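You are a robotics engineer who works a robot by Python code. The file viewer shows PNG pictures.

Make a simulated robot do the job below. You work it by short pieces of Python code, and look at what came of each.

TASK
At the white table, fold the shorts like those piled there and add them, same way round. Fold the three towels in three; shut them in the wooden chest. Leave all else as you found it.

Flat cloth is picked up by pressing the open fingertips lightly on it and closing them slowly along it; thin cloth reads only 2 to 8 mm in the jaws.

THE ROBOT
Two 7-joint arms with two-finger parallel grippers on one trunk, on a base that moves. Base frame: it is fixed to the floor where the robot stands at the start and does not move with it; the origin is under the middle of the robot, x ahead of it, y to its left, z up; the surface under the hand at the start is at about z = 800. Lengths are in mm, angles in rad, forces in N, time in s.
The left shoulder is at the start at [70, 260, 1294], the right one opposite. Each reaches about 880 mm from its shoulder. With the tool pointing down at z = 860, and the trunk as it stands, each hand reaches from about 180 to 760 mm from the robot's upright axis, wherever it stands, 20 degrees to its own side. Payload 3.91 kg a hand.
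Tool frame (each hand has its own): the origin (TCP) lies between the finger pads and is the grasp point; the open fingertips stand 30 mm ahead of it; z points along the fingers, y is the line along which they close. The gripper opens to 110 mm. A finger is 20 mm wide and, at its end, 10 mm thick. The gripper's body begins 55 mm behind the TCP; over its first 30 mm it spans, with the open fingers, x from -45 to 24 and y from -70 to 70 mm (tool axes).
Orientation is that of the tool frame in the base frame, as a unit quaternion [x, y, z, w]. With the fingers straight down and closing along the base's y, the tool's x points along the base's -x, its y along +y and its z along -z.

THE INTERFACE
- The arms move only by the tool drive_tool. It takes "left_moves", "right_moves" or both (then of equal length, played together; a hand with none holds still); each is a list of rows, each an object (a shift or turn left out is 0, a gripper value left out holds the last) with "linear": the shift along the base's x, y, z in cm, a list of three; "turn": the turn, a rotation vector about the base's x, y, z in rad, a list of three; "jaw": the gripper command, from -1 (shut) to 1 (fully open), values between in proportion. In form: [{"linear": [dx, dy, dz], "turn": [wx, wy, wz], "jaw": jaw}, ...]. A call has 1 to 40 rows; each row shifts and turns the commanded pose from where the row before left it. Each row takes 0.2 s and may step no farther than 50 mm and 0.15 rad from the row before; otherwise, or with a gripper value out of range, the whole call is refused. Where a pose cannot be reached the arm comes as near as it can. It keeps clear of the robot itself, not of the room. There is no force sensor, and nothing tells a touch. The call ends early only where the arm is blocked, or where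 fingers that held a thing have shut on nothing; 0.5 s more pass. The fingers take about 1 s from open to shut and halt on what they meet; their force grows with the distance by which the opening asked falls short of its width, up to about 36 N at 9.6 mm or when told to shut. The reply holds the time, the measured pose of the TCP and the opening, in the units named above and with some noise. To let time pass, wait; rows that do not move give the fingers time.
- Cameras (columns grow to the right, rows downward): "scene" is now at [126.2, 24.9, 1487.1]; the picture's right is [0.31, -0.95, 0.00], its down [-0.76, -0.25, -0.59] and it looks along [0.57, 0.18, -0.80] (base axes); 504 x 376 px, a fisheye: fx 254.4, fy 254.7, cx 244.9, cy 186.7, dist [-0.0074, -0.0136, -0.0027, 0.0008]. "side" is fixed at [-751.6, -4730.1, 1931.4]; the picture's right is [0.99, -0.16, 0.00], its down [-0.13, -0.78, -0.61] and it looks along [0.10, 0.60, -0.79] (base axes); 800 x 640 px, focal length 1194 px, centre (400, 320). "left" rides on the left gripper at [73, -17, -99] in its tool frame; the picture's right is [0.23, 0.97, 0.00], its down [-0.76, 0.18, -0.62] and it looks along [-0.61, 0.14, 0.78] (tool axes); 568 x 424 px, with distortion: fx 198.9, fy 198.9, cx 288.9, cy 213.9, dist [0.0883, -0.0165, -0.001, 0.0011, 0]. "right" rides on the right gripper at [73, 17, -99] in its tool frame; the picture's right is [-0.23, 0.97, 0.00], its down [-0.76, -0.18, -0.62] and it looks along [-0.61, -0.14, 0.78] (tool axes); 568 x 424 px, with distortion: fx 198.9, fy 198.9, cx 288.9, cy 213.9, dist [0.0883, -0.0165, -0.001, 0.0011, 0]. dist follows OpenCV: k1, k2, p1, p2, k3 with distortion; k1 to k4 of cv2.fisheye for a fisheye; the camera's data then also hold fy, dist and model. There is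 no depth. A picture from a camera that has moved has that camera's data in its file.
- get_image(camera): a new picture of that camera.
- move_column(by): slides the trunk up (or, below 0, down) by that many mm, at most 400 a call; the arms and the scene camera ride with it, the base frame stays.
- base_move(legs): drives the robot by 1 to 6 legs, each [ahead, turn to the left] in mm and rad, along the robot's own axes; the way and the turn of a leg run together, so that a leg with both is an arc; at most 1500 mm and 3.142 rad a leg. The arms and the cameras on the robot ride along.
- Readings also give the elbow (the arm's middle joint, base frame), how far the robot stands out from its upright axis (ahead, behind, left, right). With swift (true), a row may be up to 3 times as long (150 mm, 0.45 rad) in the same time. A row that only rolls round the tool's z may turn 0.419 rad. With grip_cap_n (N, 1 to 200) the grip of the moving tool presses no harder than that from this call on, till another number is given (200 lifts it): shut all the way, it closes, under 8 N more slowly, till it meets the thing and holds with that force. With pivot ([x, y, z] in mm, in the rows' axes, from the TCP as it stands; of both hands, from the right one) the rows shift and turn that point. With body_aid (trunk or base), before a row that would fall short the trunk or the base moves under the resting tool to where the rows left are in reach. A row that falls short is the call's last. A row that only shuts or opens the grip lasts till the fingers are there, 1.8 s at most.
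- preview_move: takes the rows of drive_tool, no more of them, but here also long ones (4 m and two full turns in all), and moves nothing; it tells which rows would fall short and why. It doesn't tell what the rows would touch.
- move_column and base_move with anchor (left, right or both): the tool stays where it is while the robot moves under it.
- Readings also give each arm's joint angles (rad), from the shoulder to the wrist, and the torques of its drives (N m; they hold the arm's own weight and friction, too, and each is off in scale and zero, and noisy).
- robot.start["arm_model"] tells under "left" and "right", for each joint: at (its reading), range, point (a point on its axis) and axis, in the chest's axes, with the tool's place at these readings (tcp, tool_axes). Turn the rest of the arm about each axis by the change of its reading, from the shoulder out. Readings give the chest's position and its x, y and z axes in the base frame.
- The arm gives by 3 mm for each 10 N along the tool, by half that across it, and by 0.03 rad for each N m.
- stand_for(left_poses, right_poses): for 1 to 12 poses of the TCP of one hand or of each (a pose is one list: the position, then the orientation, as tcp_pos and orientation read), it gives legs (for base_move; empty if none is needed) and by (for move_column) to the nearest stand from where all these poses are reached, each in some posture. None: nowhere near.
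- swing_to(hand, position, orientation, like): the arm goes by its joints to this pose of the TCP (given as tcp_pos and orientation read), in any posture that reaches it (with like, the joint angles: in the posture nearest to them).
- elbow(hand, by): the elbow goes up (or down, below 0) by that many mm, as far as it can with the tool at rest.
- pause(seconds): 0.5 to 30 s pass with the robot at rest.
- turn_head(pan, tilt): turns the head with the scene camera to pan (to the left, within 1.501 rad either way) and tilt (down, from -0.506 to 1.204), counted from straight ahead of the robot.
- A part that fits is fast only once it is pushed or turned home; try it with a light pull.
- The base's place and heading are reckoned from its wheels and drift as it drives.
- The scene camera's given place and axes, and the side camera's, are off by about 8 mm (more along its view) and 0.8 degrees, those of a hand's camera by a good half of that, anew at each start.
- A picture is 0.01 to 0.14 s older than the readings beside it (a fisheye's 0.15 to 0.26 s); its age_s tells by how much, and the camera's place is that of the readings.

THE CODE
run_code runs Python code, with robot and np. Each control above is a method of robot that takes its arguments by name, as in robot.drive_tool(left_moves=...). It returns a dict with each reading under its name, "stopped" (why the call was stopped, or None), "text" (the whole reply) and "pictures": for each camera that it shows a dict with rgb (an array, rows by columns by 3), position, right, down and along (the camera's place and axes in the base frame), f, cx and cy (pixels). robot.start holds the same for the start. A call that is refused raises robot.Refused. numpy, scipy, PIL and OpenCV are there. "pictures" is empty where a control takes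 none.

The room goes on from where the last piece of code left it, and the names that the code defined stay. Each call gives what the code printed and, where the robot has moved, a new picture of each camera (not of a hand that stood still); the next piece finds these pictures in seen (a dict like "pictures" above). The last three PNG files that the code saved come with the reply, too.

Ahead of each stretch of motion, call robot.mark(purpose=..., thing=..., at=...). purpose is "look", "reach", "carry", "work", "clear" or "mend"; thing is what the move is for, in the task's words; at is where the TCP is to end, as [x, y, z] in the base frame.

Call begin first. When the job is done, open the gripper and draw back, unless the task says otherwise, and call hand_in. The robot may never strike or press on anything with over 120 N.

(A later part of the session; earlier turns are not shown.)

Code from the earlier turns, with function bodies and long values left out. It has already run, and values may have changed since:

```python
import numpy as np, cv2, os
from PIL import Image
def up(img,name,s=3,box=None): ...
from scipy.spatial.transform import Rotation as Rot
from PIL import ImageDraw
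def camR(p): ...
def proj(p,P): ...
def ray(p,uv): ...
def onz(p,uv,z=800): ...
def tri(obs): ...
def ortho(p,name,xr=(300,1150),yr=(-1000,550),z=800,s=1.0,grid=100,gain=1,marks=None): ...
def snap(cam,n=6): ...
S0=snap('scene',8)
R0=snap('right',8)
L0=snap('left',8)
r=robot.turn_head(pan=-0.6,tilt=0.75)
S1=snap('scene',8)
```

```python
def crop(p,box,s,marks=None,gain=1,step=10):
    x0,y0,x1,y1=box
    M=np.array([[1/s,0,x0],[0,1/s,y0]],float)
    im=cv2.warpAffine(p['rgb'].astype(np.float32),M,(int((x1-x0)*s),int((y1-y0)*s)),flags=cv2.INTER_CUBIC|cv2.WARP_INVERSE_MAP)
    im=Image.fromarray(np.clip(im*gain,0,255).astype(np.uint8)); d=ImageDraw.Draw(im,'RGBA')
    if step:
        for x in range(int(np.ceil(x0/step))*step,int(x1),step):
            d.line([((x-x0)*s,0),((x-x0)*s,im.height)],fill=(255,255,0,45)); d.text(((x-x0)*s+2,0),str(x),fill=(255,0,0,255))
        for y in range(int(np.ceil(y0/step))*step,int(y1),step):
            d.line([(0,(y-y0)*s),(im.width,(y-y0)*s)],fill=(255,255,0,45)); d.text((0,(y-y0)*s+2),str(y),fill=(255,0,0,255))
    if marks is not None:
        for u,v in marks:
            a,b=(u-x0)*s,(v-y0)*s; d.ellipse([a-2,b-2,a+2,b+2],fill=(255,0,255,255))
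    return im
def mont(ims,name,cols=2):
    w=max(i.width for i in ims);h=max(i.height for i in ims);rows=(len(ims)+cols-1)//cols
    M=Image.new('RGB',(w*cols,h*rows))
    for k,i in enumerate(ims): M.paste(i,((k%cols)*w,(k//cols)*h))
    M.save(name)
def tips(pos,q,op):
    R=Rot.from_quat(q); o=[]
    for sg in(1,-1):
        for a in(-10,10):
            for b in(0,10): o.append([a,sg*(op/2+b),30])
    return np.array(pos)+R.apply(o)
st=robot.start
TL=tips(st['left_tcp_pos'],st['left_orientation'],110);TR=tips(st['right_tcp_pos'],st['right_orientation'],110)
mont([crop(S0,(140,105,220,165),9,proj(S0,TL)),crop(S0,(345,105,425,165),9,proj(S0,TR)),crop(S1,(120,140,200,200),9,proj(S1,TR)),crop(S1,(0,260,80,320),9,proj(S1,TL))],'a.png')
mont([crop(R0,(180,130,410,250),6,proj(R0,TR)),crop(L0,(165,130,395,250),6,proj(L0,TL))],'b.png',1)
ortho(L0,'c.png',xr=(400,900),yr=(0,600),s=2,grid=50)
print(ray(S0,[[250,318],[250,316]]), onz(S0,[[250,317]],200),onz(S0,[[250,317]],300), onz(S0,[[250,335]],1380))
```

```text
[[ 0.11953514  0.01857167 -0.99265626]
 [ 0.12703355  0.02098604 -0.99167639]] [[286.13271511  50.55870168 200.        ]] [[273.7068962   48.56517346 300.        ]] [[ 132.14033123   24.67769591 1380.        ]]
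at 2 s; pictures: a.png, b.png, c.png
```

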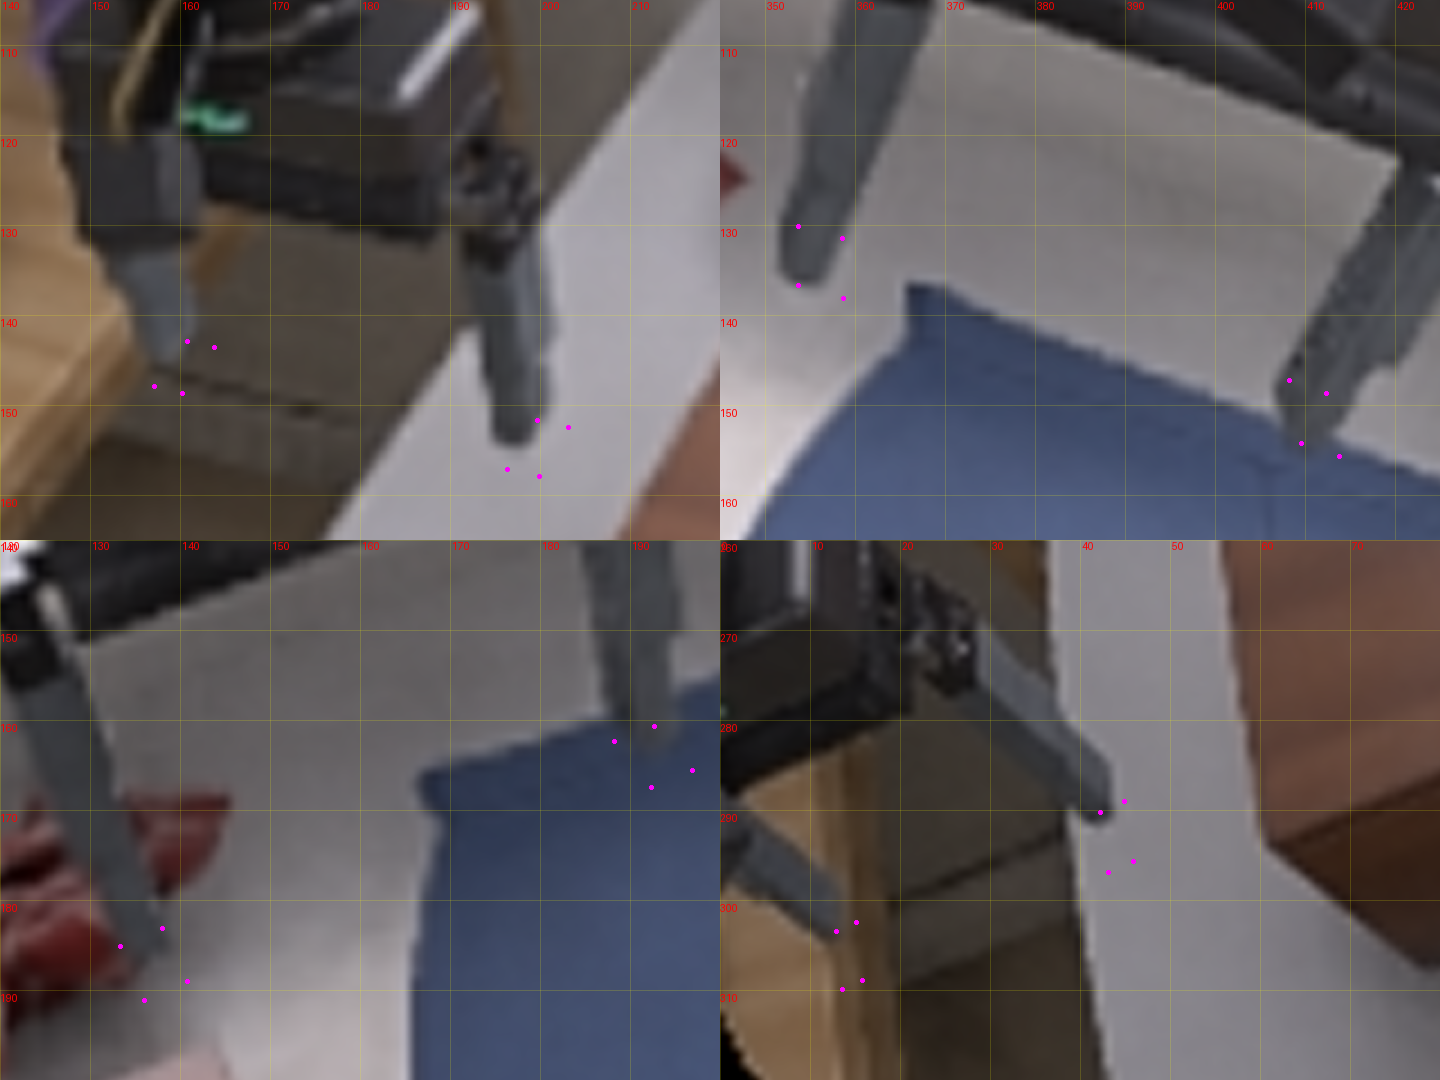

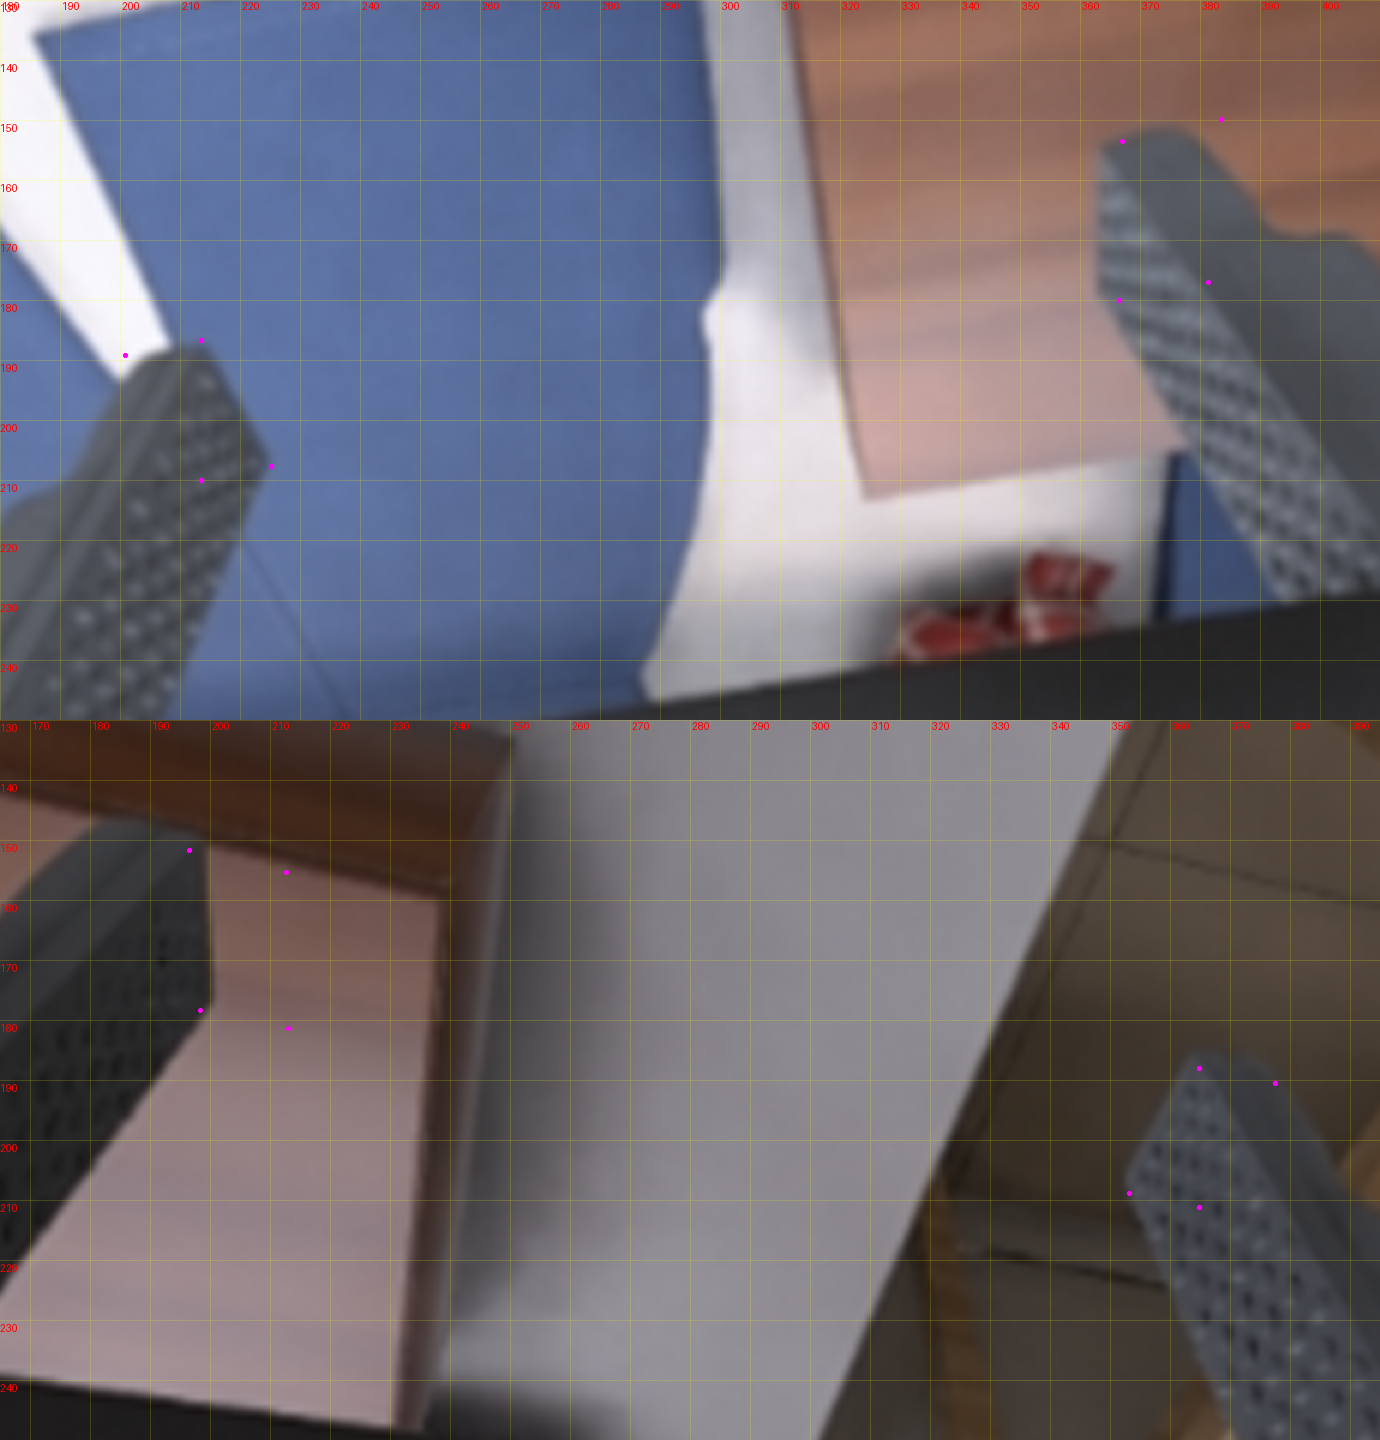

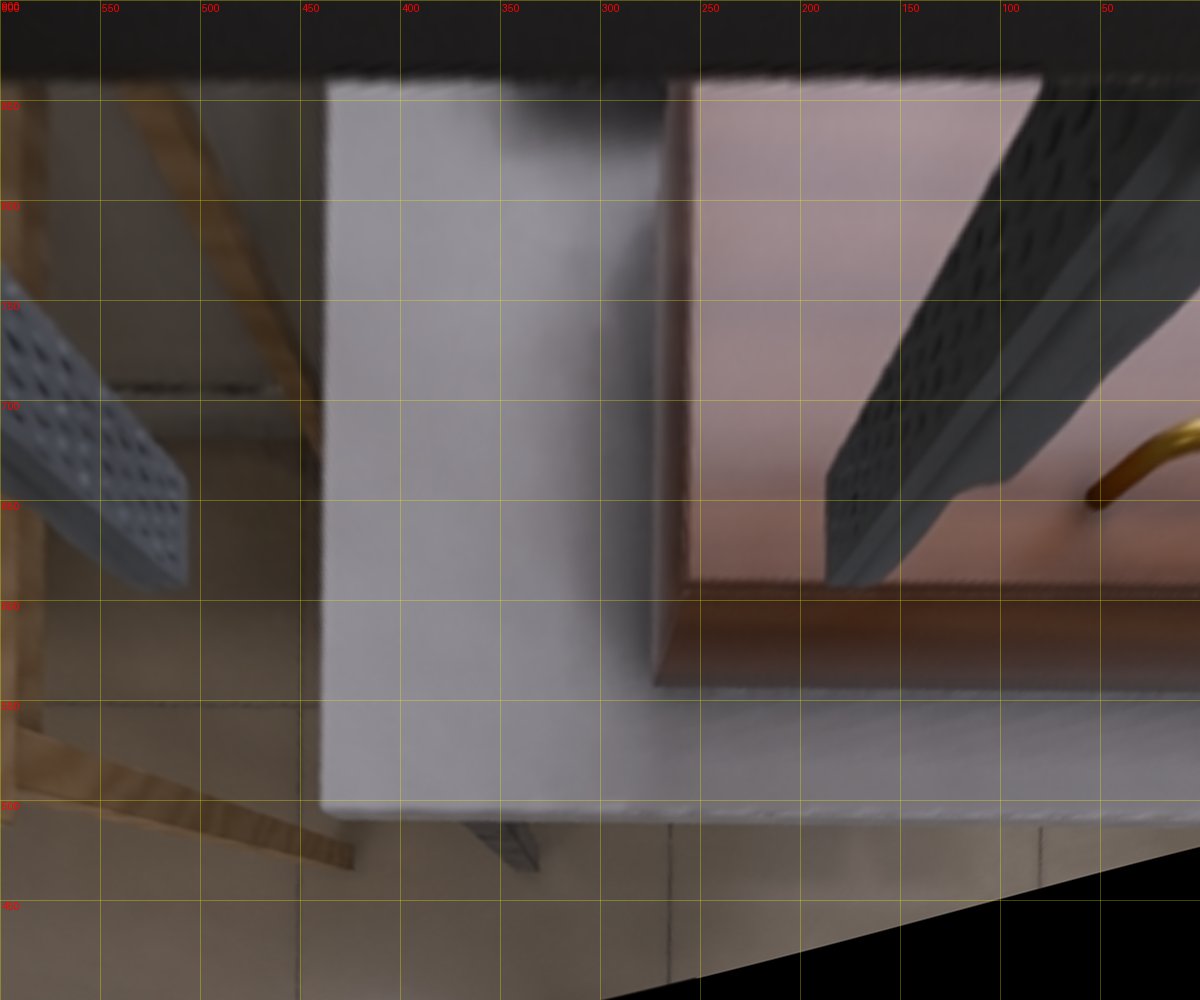

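```python
from scipy.optimize import least_squares
def o2px(p,uv,top,left,s,z=800): return proj(p,np.array([top-uv[1]/s,left-uv[0]/s,z]))
OBS=[] # cam, pic, name, uv
def addo(cam,p,d,top,left,s):
    for k,uv in d.items(): OBS.append((cam,p,k,o2px(p,uv,top,left,s)))
addo('scene',S0,dict(hLo=(661,597),hLi=(939,606),hRi=(1007,608),hRo=(1289,616),cr=(978,418),wL=(791,110),wR=(1186,116),FL=(214,501),FR=(649,515),BL=(216,214),BR=(654,227),bFL=(260,581),bFR=(629,593),tFL=(93,640)),1150,550,1)
addo('right',R0,dict(hLo=(674,603),hLi=(953,606),hRi=(1022,607),hRo=(1309,610),FL=(183,565),FR=(641,571),BL=(190,275),BR=(641,280)),1150,550,1)
addo('scene',S1,dict(hLo=(434,582),hLi=(632,588),hRi=(680,590),hRo=(880,594),cr=(659,455),wL=(528,232),wR=(810,235),FL=(109,518),FR=(416,526),BL=(111,316),BR=(420,321),bFL=(151,574),bFR=(411,581),tFL=(36,617)),1400,500,.7)
addo('left',L0,dict(FL=(689,580),bFL=(654,685),tFL=(320,807)),900,600,2)
def tp(h,v): return np.array(st[h+'_tcp_pos'])+Rot.from_quat(st[h+'_orientation']).apply(v)
FIX=[('scene',S0,tp('left',[10,59,30]),(158,145.7)),('scene',S0,tp('left',[10,-59,30]),(197,154.3)),('scene',S0,tp('right',[10,59,30]),(354.1,136.7)),('scene',S0,tp('right',[10,-59,30]),(409.7,154.7)),
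('scene',S1,tp('right',[10,59,30]),(136.2,187)),('scene',S1,tp('right',[10,-59,30]),(192.7,163.7)),('scene',S1,tp('left',[10,-59,30]),(42.5,291)),
('right',R0,tp('right',[10,-54.5,30]),(213.3,187.3)),('right',R0,tp('right',[-10,-54.5,30]),(224.8,207.5)),('right',R0,tp('right',[10,54.5,30]),(363.5,153.8)),('right',R0,tp('right',[-10,54.5,30]),(362.8,178.5)),
('left',L0,tp('left',[10,-54.5,30]),(199.3,148.5)),('left',L0,tp('left',[-10,-54.5,30]),(200.5,177)),('left',L0,tp('left',[10,54.5,30]),(363.7,185.3)),('left',L0,tp('left',[-10,54.5,30]),(352.2,206.5))]
def corr(p,e):
    q=dict(p); R=camR(p); q['position']=p['position']+R.T@e[:3]
    R2=Rot.from_rotvec(e[3:]).as_matrix()@R
    q['right'],q['down'],q['along']=R2; return q
CAMS=['scene','left','right']
def BA(OBS,FIX,flat,lid,verbose=True):
    names=sorted({o[2] for o in OBS})
    X0=np.array([onz(*[(o[1],o[3]) for o in OBS if o[2]==n][0])[0] for n in names])
    def unpack(x):
        return {c:x[6*i:6*i+6]*np.array([1,1,1,.001,.001,.001]) for i,c in enumerate(CAMS)},x[18],x[19],dict(zip(names,x[20:].reshape(-1,3)))
    def res(x):
        E,zt,zl,X=unpack(x); r=[]
        for c,p,n,uv in OBS: r+=list((proj(corr(p,E[c]),X[n])-uv)/0.6)
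        for c,p,P,uv in FIX: r+=list((proj(corr(p,E[c]),P)-uv)/0.7)
        for n in names:
            if n in flat: r.append((X[n][2]-zt-flat[n])/0.5)
            if n in lid: r.append((X[n][2]-zl)/0.5)
        r+=list(x[:6]/np.array([5,5,9,10,10,10]));r+=list(x[6:12]/np.array([3,3,5,6,6,6]));r+=list(x[12:18]/np.array([3,3,5,6,6,6]))
        return np.array(r)
    s=least_squares(res,np.r_[np.zeros(18),800,900,X0.ravel()],loss='soft_l1')
    E,zt,zl,X=unpack(s.x)
    cov=np.linalg.inv(s.jac.T@s.jac)
    if verbose:
        print('zt',zt,np.sqrt(cov[18,18]),'zl',zl,'rms',np.sqrt(np.mean(s.fun**2)))
        for c in CAMS: print(c,np.round(E[c][:3],1),np.round(E[c][3:],4))
        for n in names: print(n,np.round(X[n],1))
    return E,zt,X
flat=dict(hLo=2,hLi=2,hRi=2,hRo=2,cr=2,wL=2,wR=2,bFL=0,bFR=0,tFL=0)
E,ZT,X=BA(OBS,FIX,flat,['FL','FR','BL','BR'])
```

```text
zt 792.332090135879 3.1253085653934205 zl 901.7204803102288 rms 0.5836515220407322
scene [ 3.2 -0.4 -1.9] [ 0.0111 -0.0041  0.0126]
left [ 3.1  0.7 11.1] [ 0.0015 -0.0077 -0.001 ]
right [ 0.7 -1.3 -2.3] [ 0.0127 -0.0031 -0.0074]
BL [802.4 277.6 901.7]
BR [798.  -92.3 901.7]
FL [562.9 280.3 901.8]
FR [556.7 -90.5 901.7]
bFL [563.9 281.  792.4]
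bFR [557.8 -89.6 792.3]
cr [ 738.1 -442.1  794.3]
hLi [ 549.3 -404.6  794.3]
hLo [ 553.9 -121.6  794.3]
hRi [ 547.8 -474.1  794.3]
hRo [ 543.8 -763.1  794.3]
tFL [502.6 447.5 792.3]
wL [1045.1 -250.3  794.3]
wR [1047.2 -651.7  794.3]
at 2 s; pictures: none, as the robot has not moved
```

```python
AM=robot.start['arm_model']
def rotm(a,t):
    K=np.array([[0,-a[2],a[1]],[a[2],0,-a[0]],[-a[1],a[0],0]]); return np.eye(3)+np.sin(t)*K+(1-np.cos(t))*K@K
MOD={}
for h in AM:
    m=AM[h]; ax=np.array(m['axis'],float); ax/=np.linalg.norm(ax,axis=1,keepdims=True)
    T=np.array(m['tool_axes'],float).T; u,s_,vt=np.linalg.svd(T)
    MOD[h]=dict(at=np.array(m['at']),rng=np.array(m['range']),pt=np.array(m['point'],float),ax=ax,tcp=np.array(m['tcp'],float),T=u@vt)
def fk(h,q):
    m=MOD[h]; R=np.eye(3); t=np.zeros(3); P=[];A=[]
    for i in range(7):
        P.append(R@m['pt'][i]+t); A.append(R@m['ax'][i])
        Ri=rotm(m['ax'][i],q[i]-m['at'][i]); ti=m['pt'][i]-Ri@m['pt'][i]
        t=R@ti+t; R=R@Ri
    return R@m['tcp']+t,R@m['T'],np.array(P),np.array(A)
def ik(h,p,R,q0,it=80,marg=0.04):
    m=MOD[h]; q=np.array(q0,float); lo=m['rng'][:,0]+marg; hi=m['rng'][:,1]-marg; lo[3]=0.25
    q=np.clip(q,lo,hi)
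    for k in range(it):
        x,Rx,P,A=fk(h,q); e=np.r_[(p-x)/300,Rot.from_matrix(R@Rx.T).as_rotvec()]
        if np.linalg.norm(e)<1e-3: break
        J=np.r_[np.cross(A,x-P).T/300,A.T]; w=np.ones(7)
        for _ in range(3):
            Jw=J*w; dq=w*(Jw.T@np.linalg.solve(Jw@Jw.T+0.003*np.eye(6),e))
            bl=((q<=lo+1e-6)&(dq<0))|((q>=hi-1e-6)&(dq>0))
            if not bl.any(): break
            w[bl]=0
        dq*=min(1,0.4/max(1e-9,np.abs(dq).max())); q=np.clip(q+dq,lo,hi)
    return q,np.linalg.norm(e)*300
def Rz(a): return rotm([0,0,1],a)
def Rx_(a): return rotm([1,0,0],a)
def Ry_(a): return rotm([0,1,0],a)
D=np.deg2rad
RD=np.diag([1.,-1,-1])  # down, camera on +x side
def tool(yaw=0,tilt=0,side=0):
    # camera toward 'yaw'; tilt: fingers lean toward the camera side; side: fingers lean to the left of yaw
    return Rz(D(yaw))@Rx_(D(side))@Ry_(-D(tilt))@RD
def tochest(p,R,base,cz):
    Q=Rz(base[2]).T; return Q@(np.array(p,float)-[base[0],base[1],cz]),Q@R
for h in MOD:
    x,R,P,A=fk(h,np.zeros(7)); print(h,np.round(x),'\n',np.round(R,2),'\n',np.round(np.c_[P,A],2))
print(np.round(tool(0,30),2))
```

```text
left [  70.  260. -878.] 
 [[-1. -0.  0.]
 [-0.  1.  0.]
 [-0.  0. -1.]] 
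 [[ 6.9700e+01  1.8760e+02  1.0000e-01  0.0000e+00 -1.0000e+00 -0.0000e+00]
 [ 6.9690e+01  2.6000e+02  1.1000e-01  1.0000e+00 -0.0000e+00  0.0000e+00]
 [ 6.9760e+01  2.6003e+02 -1.1344e+02 -0.0000e+00 -0.0000e+00  1.0000e+00]
 [ 1.0086e+02  2.6007e+02 -3.7835e+02  0.0000e+00 -1.0000e+00 -0.0000e+00]
 [ 6.9950e+01  2.6009e+02 -6.1043e+02  1.0000e+00  0.0000e+00  0.0000e+00]
 [ 6.9910e+01  2.6016e+02 -6.8793e+02  0.0000e+00 -1.0000e+00 -0.0000e+00]
 [ 6.9940e+01  2.6015e+02 -7.4293e+02 -0.0000e+00 -0.0000e+00  1.0000e+00]]
right [  70. -260. -878.] 
 [[-1. -0.  0.]
 [-0.  1. -0.]
 [-0. -0. -1.]] 
 [[ 6.9700e+01 -1.8800e+02  1.0000e-01  0.0000e+00 -1.0000e+00 -0.0000e+00]
 [ 6.9710e+01 -2.6030e+02  9.0000e-02 -1.0000e+00  0.0000e+00 -0.0000e+00]
 [ 6.9670e+01 -2.6026e+02 -1.1348e+02  0.0000e+00  0.0000e+00 -1.0000e+00]
 [ 1.0068e+02 -2.6021e+02 -3.7831e+02  0.0000e+00 -1.0000e+00 -0.0000e+00]
 [ 6.9720e+01 -2.6018e+02 -6.1037e+02 -1.0000e+00 -0.0000e+00 -0.0000e+00]
 [ 6.9810e+01 -2.6027e+02 -6.8789e+02  0.0000e+00 -1.0000e+00  0.0000e+00]
 [ 6.9820e+01 -2.6026e+02 -7.4289e+02  0.0000e+00 -0.0000e+00 -1.0000e+00]]
[[ 0.87  0.    0.5 ]
 [ 0.   -1.    0.  ]
 [ 0.5   0.   -0.87]]
at 2 s; pictures: none, as the robot has not moved
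```

```python
def C(cam,p): return corr(p,E[cam])
ortho(C('scene',S0),'a.png',xr=(750,1350),yr=(-250,500),z=808,s=2,gain=1.8,grid=50)
SEED={'left':[np.array(st['left_joint angles']),np.array([1.5,.6,-1.6,1.2,-1.,0,0]),np.array([.8,.3,-.5,1.2,-.3,-1.,1.])],'right':[np.array(st['right_joint angles']),np.array([1.5,.6,-1.6,1.2,-1.,0,0]),np.array([.8,.3,-.5,1.2,-.3,-1.,1.])]}
def solve(h,p,R,base,cz,seed=None):
    pc,Rc=tochest(p,R,base,cz); best=None
    for q0 in ([seed] if seed is not None else [])+SEED[h][1:]+SEED[h][:1]:
        q,e=ik(h,pc,Rc,q0)
        if best is None or e<best[1]: best=(q,e)
        if e<1: break
    return best
def pts(h,q,base,cz):
    x,R,P,A=fk(h,q); return (Rz(base[2])@np.r_[P[[1,3,4,5]],[x]].T).T+[base[0],base[1],cz]
def tipz(R): # height of TCP over the lowest fingertip corner
    return -min((R@np.array([a,0,30]))[2] for a in(-10,10))
def tcp_for(tip,R): # TCP so that lowest fingertip edge is at 'tip'
    a=min((-10,10),key=lambda a:(R@np.array([a,0,30]))[2])
    if abs(R[2,0])<0.05: a=0
    return np.array(tip,float)-R@np.array([a,0,30])
for base,cz in [((280,-445,D(10)),1230),((280,-445,D(15)),1250),((280,-445,D(15)),1294),((280,-480,D(15)),1230)]:
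    print(base,cz)
    for h,tip,R in [('right',(1018,-278,794),tool(40,42)),('right',(1018,-450,965),tool(30,42)),('right',(1020,-625,805),tool(20,35)),('left',(582,-155,794),tool(-90,0)),('left',(578,-440,1080),tool(-90,20)),('left',(572,-730,805),tool(-90,10))]:
        q,e=solve(h,tcp_for(tip,R),R,base,cz); print(h,round(e,1),np.round(q,2),np.round(pts(h,q,base,cz)[[1,3]]).tolist())
```

```text
(280, -445, np.float64(0.17453292519943295)) 1230
right 0.1 [ 1.33 -0.11 -2.07  0.69 -0.4  -0.1  -1.16] [[735.0, -561.0, 1126.0], [911.0, -368.0, 964.0]]
right 0.0 [ 1.67  0.43 -1.88  1.49 -0.74 -0.36 -0.93] [[767.0, -756.0, 1256.0], [897.0, -520.0, 1135.0]]
right 0.1 [ 1.43  0.65 -1.99  1.37 -0.52 -0.32 -1.1 ] [[738.0, -838.0, 1173.0], [909.0, -665.0, 991.0]]
left 0.0 [ 1.48  0.57 -2.11  2.26 -1.14 -0.42 -1.7 ] [[597.0, 60.0, 1185.0], [582.0, -155.0, 1014.0]]
left 0.0 [ 1.97  0.07 -1.45  2.3  -1.1   0.2  -0.94] [[647.0, -121.0, 1382.0], [578.0, -374.0, 1290.0]]
left 112.8 [ 0.11 -0.36 -1.22  1.62 -0.23 -1.65  2.88] [[379.0, -327.0, 890.0], [505.0, -592.0, 987.0]]
(280, -445, np.float64(0.2617993877991494)) 1250
right 0.0 [ 1.32  0.03 -2.07  0.83 -0.36 -0.2  -1.13] [[762.0, -570.0, 1141.0], [911.0, -368.0, 964.0]]
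right 0.0 [ 1.64  0.56 -1.89  1.58 -0.72 -0.43 -0.92] [[785.0, -762.0, 1264.0], [897.0, -520.0, 1135.0]]
right 0.2 [ 1.38  0.78 -1.99  1.43 -0.46 -0.37 -1.11] [[751.0, -842.0, 1183.0], [909.0, -665.0, 991.0]]
left 0.0 [ 1.47  0.46 -2.14  2.14 -1.08 -0.39 -1.8 ] [[578.0, 54.0, 1199.0], [582.0, -155.0, 1014.0]]
left 0.0 [ 1.93 -0.01 -1.48  2.23 -1.09  0.16 -1.04] [[630.0, -118.0, 1386.0], [578.0, -374.0, 1290.0]]
left 122.2 [ 0.09 -0.36 -1.31  1.56 -0.12 -1.6   2.76] [[359.0, -322.0, 909.0], [498.0, -589.0, 988.0]]
(280, -445, np.float64(0.2617993877991494)) 1294
right 0.2 [ 1.21 -0.04 -2.11  0.62 -0.29 -0.11 -1.17] [[740.0, -548.0, 1147.0], [911.0, -368.0, 964.0]]
right 0.0 [ 1.57  0.55 -1.93  1.54 -0.62 -0.46 -0.98] [[786.0, -757.0, 1282.0], [897.0, -520.0, 1135.0]]
right 0.0 [ 1.3   0.73 -2.02  1.32 -0.36 -0.34 -1.15] [[751.0, -826.0, 1200.0], [909.0, -665.0, 991.0]]
left 0.0 [ 1.39  0.44 -2.19  2.03 -0.99 -0.44 -1.9 ] [[576.0, 48.0, 1213.0], [582.0, -155.0, 1014.0]]
left 0.0 [ 1.84 -0.03 -1.56  2.24 -1.09  0.04 -1.07] [[643.0, -124.0, 1394.0], [578.0, -374.0, 1290.0]]
left 114.6 [ 0.1  -0.36 -1.27  1.44 -0.28 -1.51  2.9 ] [[364.0, -320.0, 953.0], [502.0, -593.0, 998.0]]
(280, -480, np.float64(0.2617993877991494)) 1230
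right 0.1 [ 1.34 -0.06 -2.07  0.72 -0.41 -0.15 -1.1 ] [[752.0, -571.0, 1129.0], [911.0, -368.0, 964.0]]
right 0.0 [ 1.68  0.47 -1.88  1.54 -0.78 -0.41 -0.86] [[790.0, -765.0, 1258.0], [897.0, -520.0, 1135.0]]
right 0.1 [ 1.43  0.72 -1.98  1.45 -0.54 -0.4  -1.04] [[762.0, -856.0, 1174.0], [909.0, -665.0, 991.0]]
left 0.0 [ 1.53  0.57 -2.14  2.17 -1.09 -0.35 -1.88] [[553.0, 51.0, 1199.0], [582.0, -155.0, 1014.0]]
left 0.3 [ 1.97  0.1  -1.46  2.29 -1.09  0.24 -1.06] [[615.0, -113.0, 1380.0], [578.0, -374.0, 1290.0]]
left 100.8 [ 0.08 -0.36 -1.28  1.63 -0.04 -1.7   2.66] [[358.0, -357.0, 889.0], [508.0, -610.0, 989.0]]
at 2 s; pictures: a.png
```

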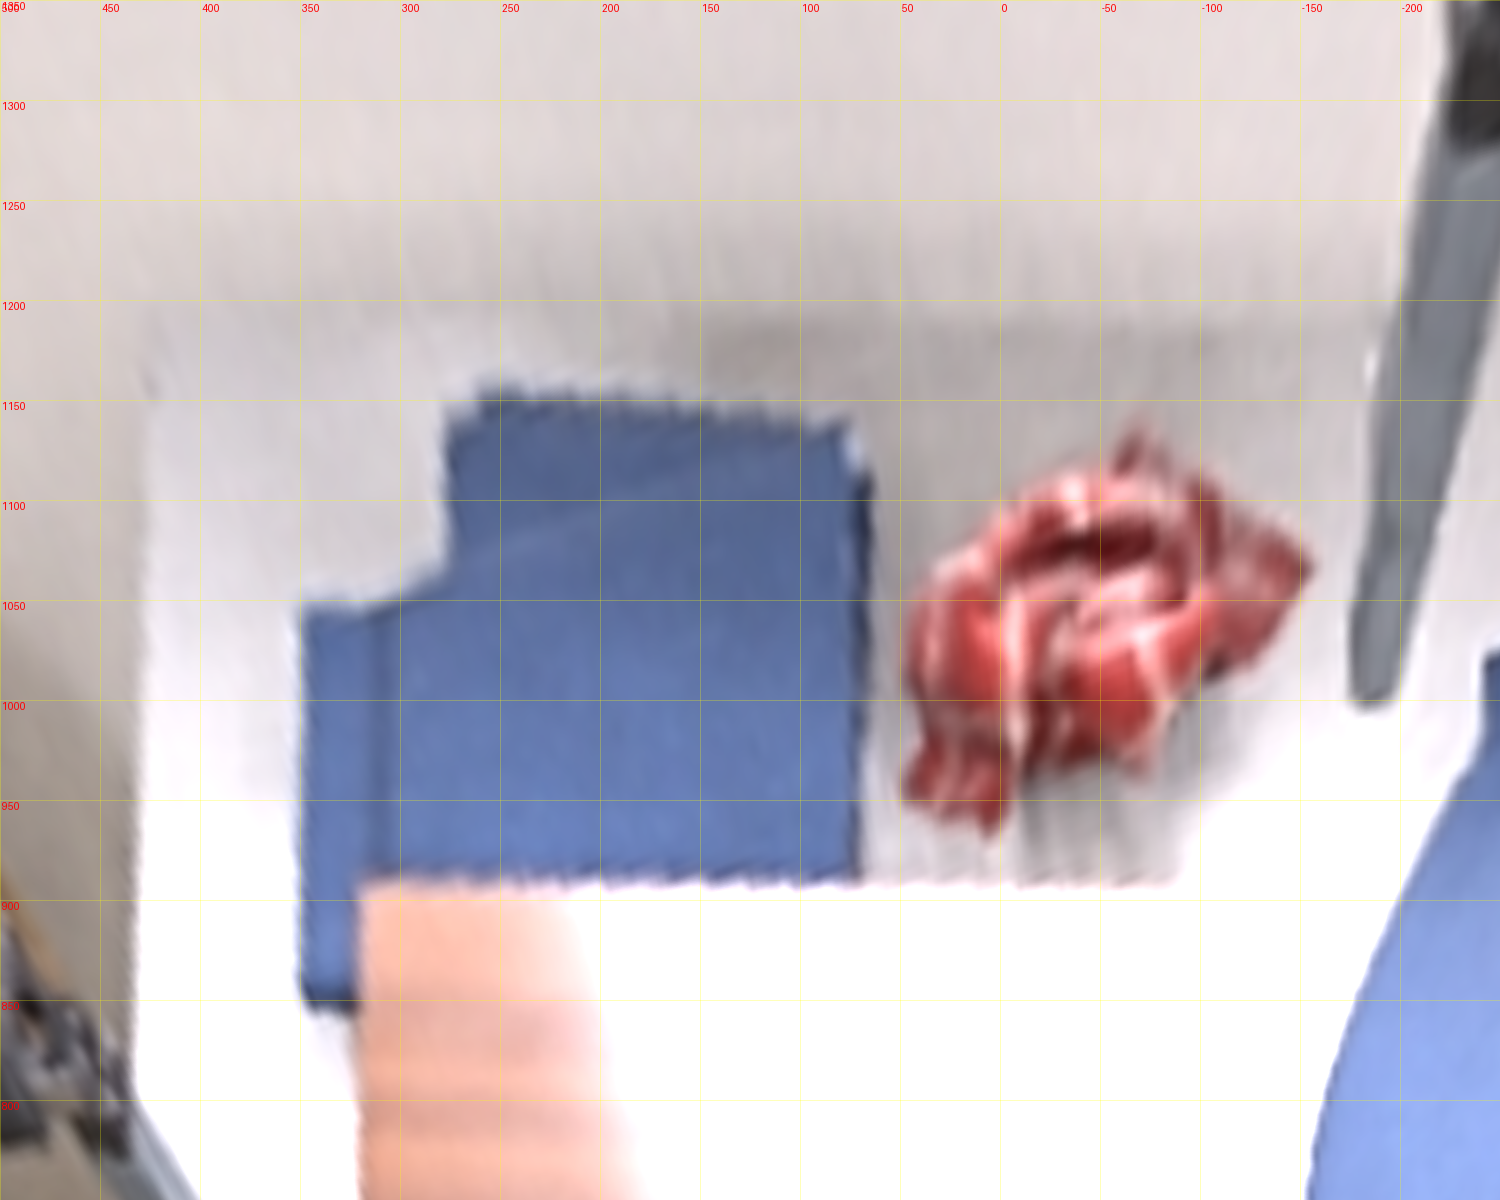

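```python
for by in(-480,-540,-600):
  for hd in(-5,5,12,20):
    for cz in (1200,):
        base=(280,by,D(hd)); out=[]
        for h,tip,R in [('right',(1018,-278,794),tool(40,45)),('left',(582,-155,794),tool(-90,0)),('left',(575,-730,805),tool(-90,10)),('left',(575,-730,805),tool(-90,30)),('left',(575,-730,805),tool(-90,45))]:
            q,e=solve(h,tcp_for(tip,R),R,base,cz); out.append((round(e),np.round(q[[1,3]],2).tolist()))
        print(by,hd,cz,out)
```

```text
-480 -5 1200 [(54, [-0.36, 0.52]), (6, [0.92, 2.47]), (43, [-0.36, 1.48]), (0, [-0.3, 1.7]), (0, [-0.1, 1.82])]
-480 5 1200 [(4, [-0.36, 0.34]), (0, [0.81, 2.39]), (80, [-0.36, 1.71]), (9, [-0.36, 1.53]), (0, [-0.24, 1.69])]
-480 12 1200 [(0, [-0.09, 0.77]), (0, [0.65, 2.28]), (102, [-0.36, 1.67]), (68, [-0.36, 1.43]), (0, [-0.35, 1.6])]
-480 20 1200 [(0, [0.16, 1.06]), (0, [0.47, 2.16]), (120, [-0.36, 1.68]), (94, [-0.36, 1.73]), (21, [-0.36, 1.5])]
-540 -5 1200 [(103, [-0.36, 0.54]), (0, [1.3, 2.43]), (3, [-0.36, 1.61]), (0, [-0.16, 1.9]), (0, [0.06, 1.99])]
-540 5 1200 [(37, [-0.36, 0.4]), (0, [1.02, 2.32]), (34, [-0.36, 1.72]), (0, [-0.29, 1.77]), (0, [-0.08, 1.87])]
-540 12 1200 [(6, [-0.36, 0.25]), (0, [0.83, 2.23]), (58, [-0.36, 1.74]), (0, [-0.36, 1.66]), (0, [-0.19, 1.78])]
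-540 20 1200 [(0, [-0.04, 0.77]), (0, [0.63, 2.1]), (81, [-0.36, 1.7]), (31, [-0.36, 1.59]), (0, [-0.3, 1.68])]
-600 -5 1200 [(159, [-0.36, 0.58]), (0, [1.5, 2.31]), (0, [-0.28, 1.87]), (0, [-0.01, 2.08]), (0, [0.23, 2.14])]
-600 5 1200 [(116, [-0.36, 0.25]), (0, [1.19, 2.22]), (4, [-0.36, 1.7]), (0, [-0.14, 1.95]), (0, [0.08, 2.02])]
-600 12 1200 [(43, [-0.36, 0.25]), (0, [0.98, 2.13]), (22, [-0.36, 1.74]), (0, [-0.23, 1.86]), (0, [-0.02, 1.93])]
-600 20 1200 [(6, [-0.35, 0.25]), (0, [0.75, 2.02]), (39, [-0.36, 1.77]), (0, [-0.34, 1.76]), (0, [-0.14, 1.83])]
at 2 s; pictures: none, as the robot has not moved
```

```python
LAST={}
def upd(r,show=True):
    LAST.update({k:v for k,v in r.items() if k not in('pictures','text')})
    if show: 
        print('t',r.get('t'),'stopped',r.get('stopped'),'base',r.get('robot x, y, heading'),'cz',r.get('chest position',[0,0,0])[2])
        for h in('left','right'):
            if h+'_tcp_pos' in r: print(' ',h,r[h+'_tcp_pos'],r[h+'_orientation'],'op',r[h+'_opening'],'q',r[h+'_joint angles'],'elb',r[h+'_elbow'])
    return r
def simlegs(b,legs):
    x,y,a=b
    for d,t in legs:
        if abs(t)<1e-6: x+=d*np.cos(a);y+=d*np.sin(a)
        else: x+=d/t*(np.sin(a+t)-np.sin(a)); y-=d/t*(np.cos(a+t)-np.cos(a)); a+=t
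    return np.array([x,y,a])
def plan_arc(b,goal,r=130,a0=None):
    if a0 is None: a0=np.arctan2(goal[1]-b[1],goal[0]-b[0])
    def L(v): return [[0,v[0]-b[2]],[v[1],0],[r*abs(goal[2]-v[0])*np.sign(v[1]),goal[2]-v[0]]]
    s=least_squares(lambda v:simlegs(b,L(v))[:2]-goal[:2],[a0,300.]); return [[float(a),float(c)] for a,c in L(s.x)]
b=robot.start['robot x, y, heading']
legs=plan_arc(b,np.array([275,-495,D(15)])); print(legs,simlegs(b,legs))
robot.mark(purpose='reach',thing='the shorts',at=[802,-486,1225])
r=upd(robot.base_move(legs=legs))
r=upd(robot.turn_head(pan=-0.2,tilt=1.0),False)
S2=snap('scene'); R2=snap('right'); L2=snap('left')
ortho(C('scene',S2),'a.png',xr=(400,1300),yr=(-1350,450),z=794,s=0.9)
up(S2['rgb'],'b.png',3)
```

```text
[[0.0, -1.2954256076895379], [419.93798243675656, 0.0], [202.30924941352936, 1.5562249954886873]] [ 2.75000000e+02 -4.95000000e+02  2.61799388e-01]
t 11.7 stopped None base [286.1, -500.6, 0.277] cz 1293.5
  left [688.7, -42.0, 1054.9] [-0.137, 0.991, 0.0, 0.0] op 109.9 q [1.918, 0.747, -2.044, 1.843, -1.279, 0.182, 2.634] elb [492.0, 75.0, 1381.0]
  right [812.8, -483.0, 1225.7] [-0.137, 0.991, 0.0, 0.0] op 109.9 q [2.231, 0.265, -1.946, 1.709, -1.3, 0.604, 2.976] elb [733.0, -717.0, 1513.0]
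at 13 s; pictures: scene, right, left, side, a.png, b.png
```

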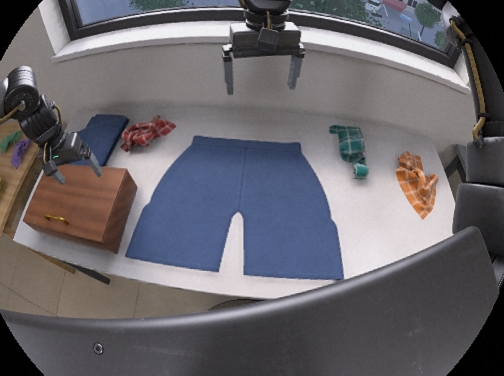

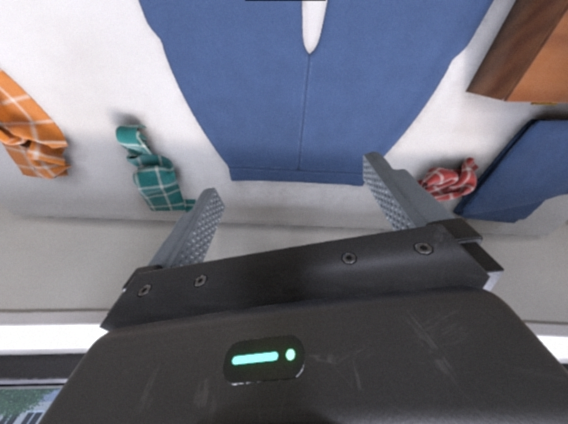

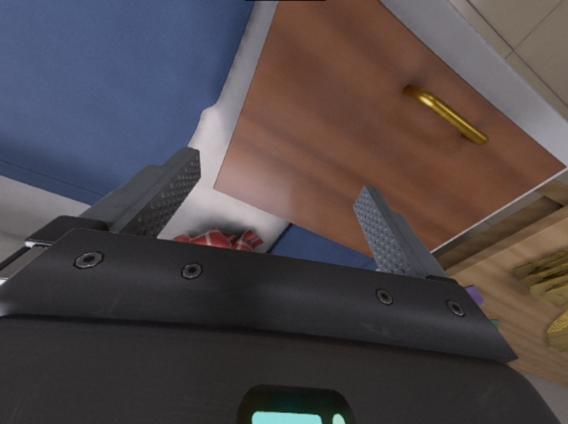

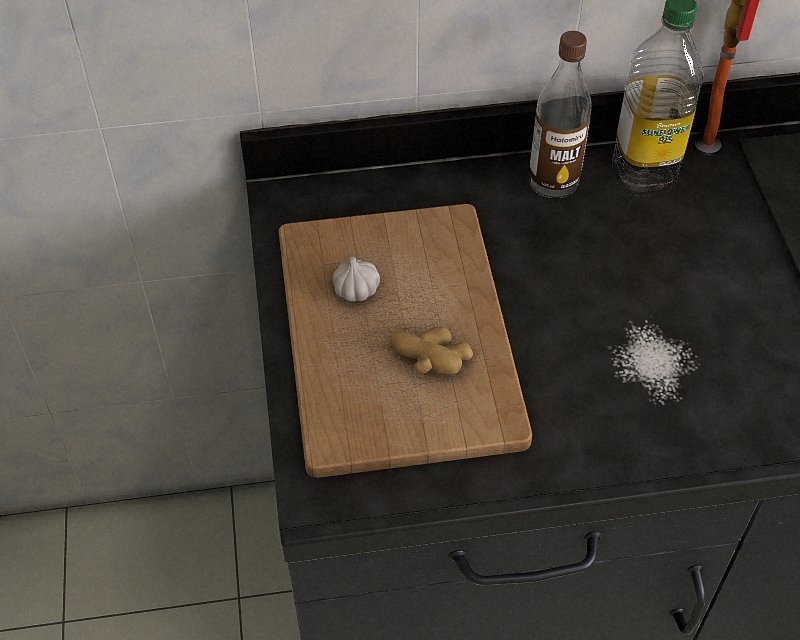

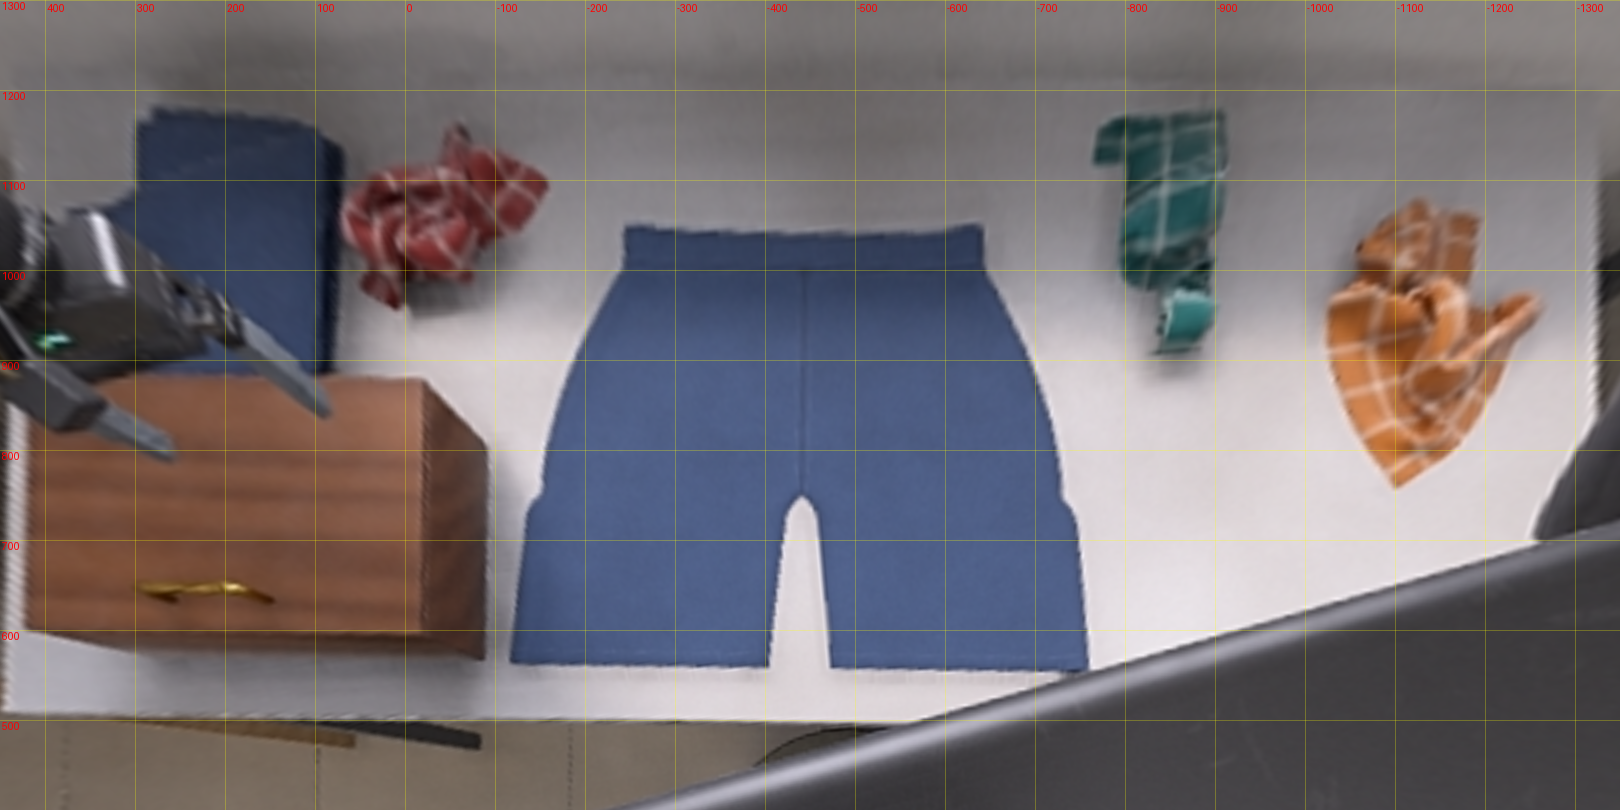

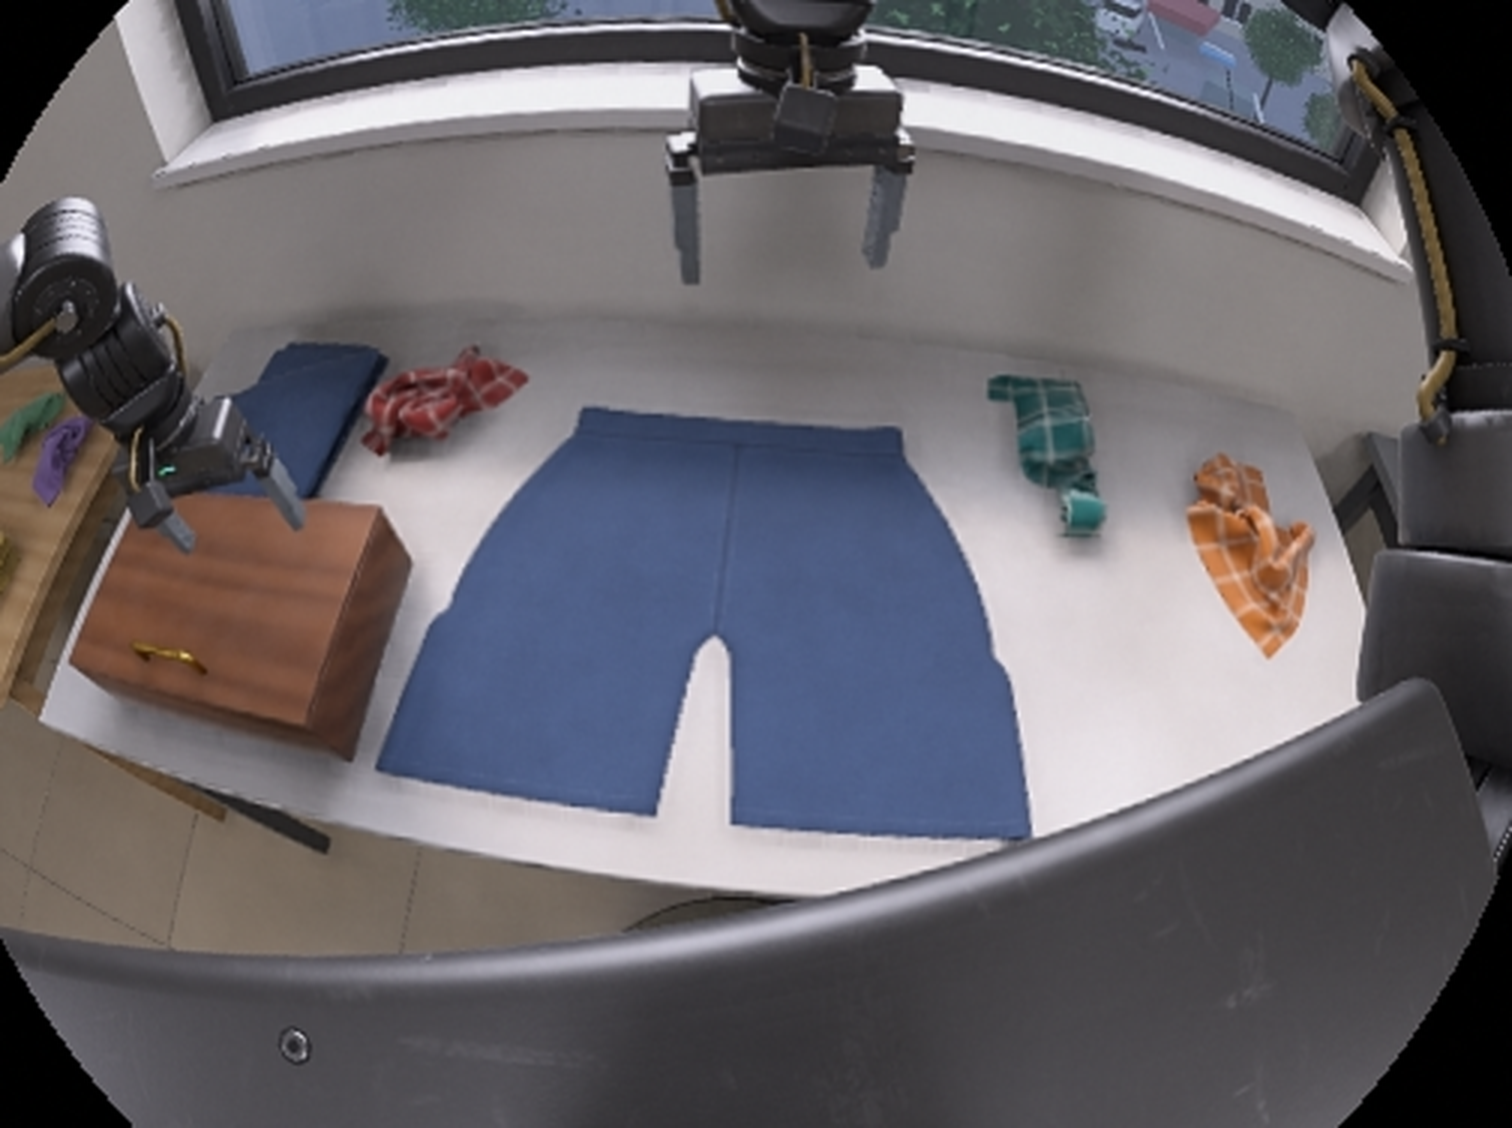

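```python
mont([crop(S2,(60,105,150,175),9,gain=1.9,step=0),crop(R2,(445,110,568,230),6,gain=1.7,step=0)],'a.png')
ortho(C('right',R2),'b.png',xr=(600,1300),yr=(-1200,400),z=794,s=1)
ortho(C('left',L2),'c.png',xr=(450,1150),yr=(-700,450),z=794,s=1.2)
```

```text
at 13 s; pictures: a.png, b.png, c.png
```

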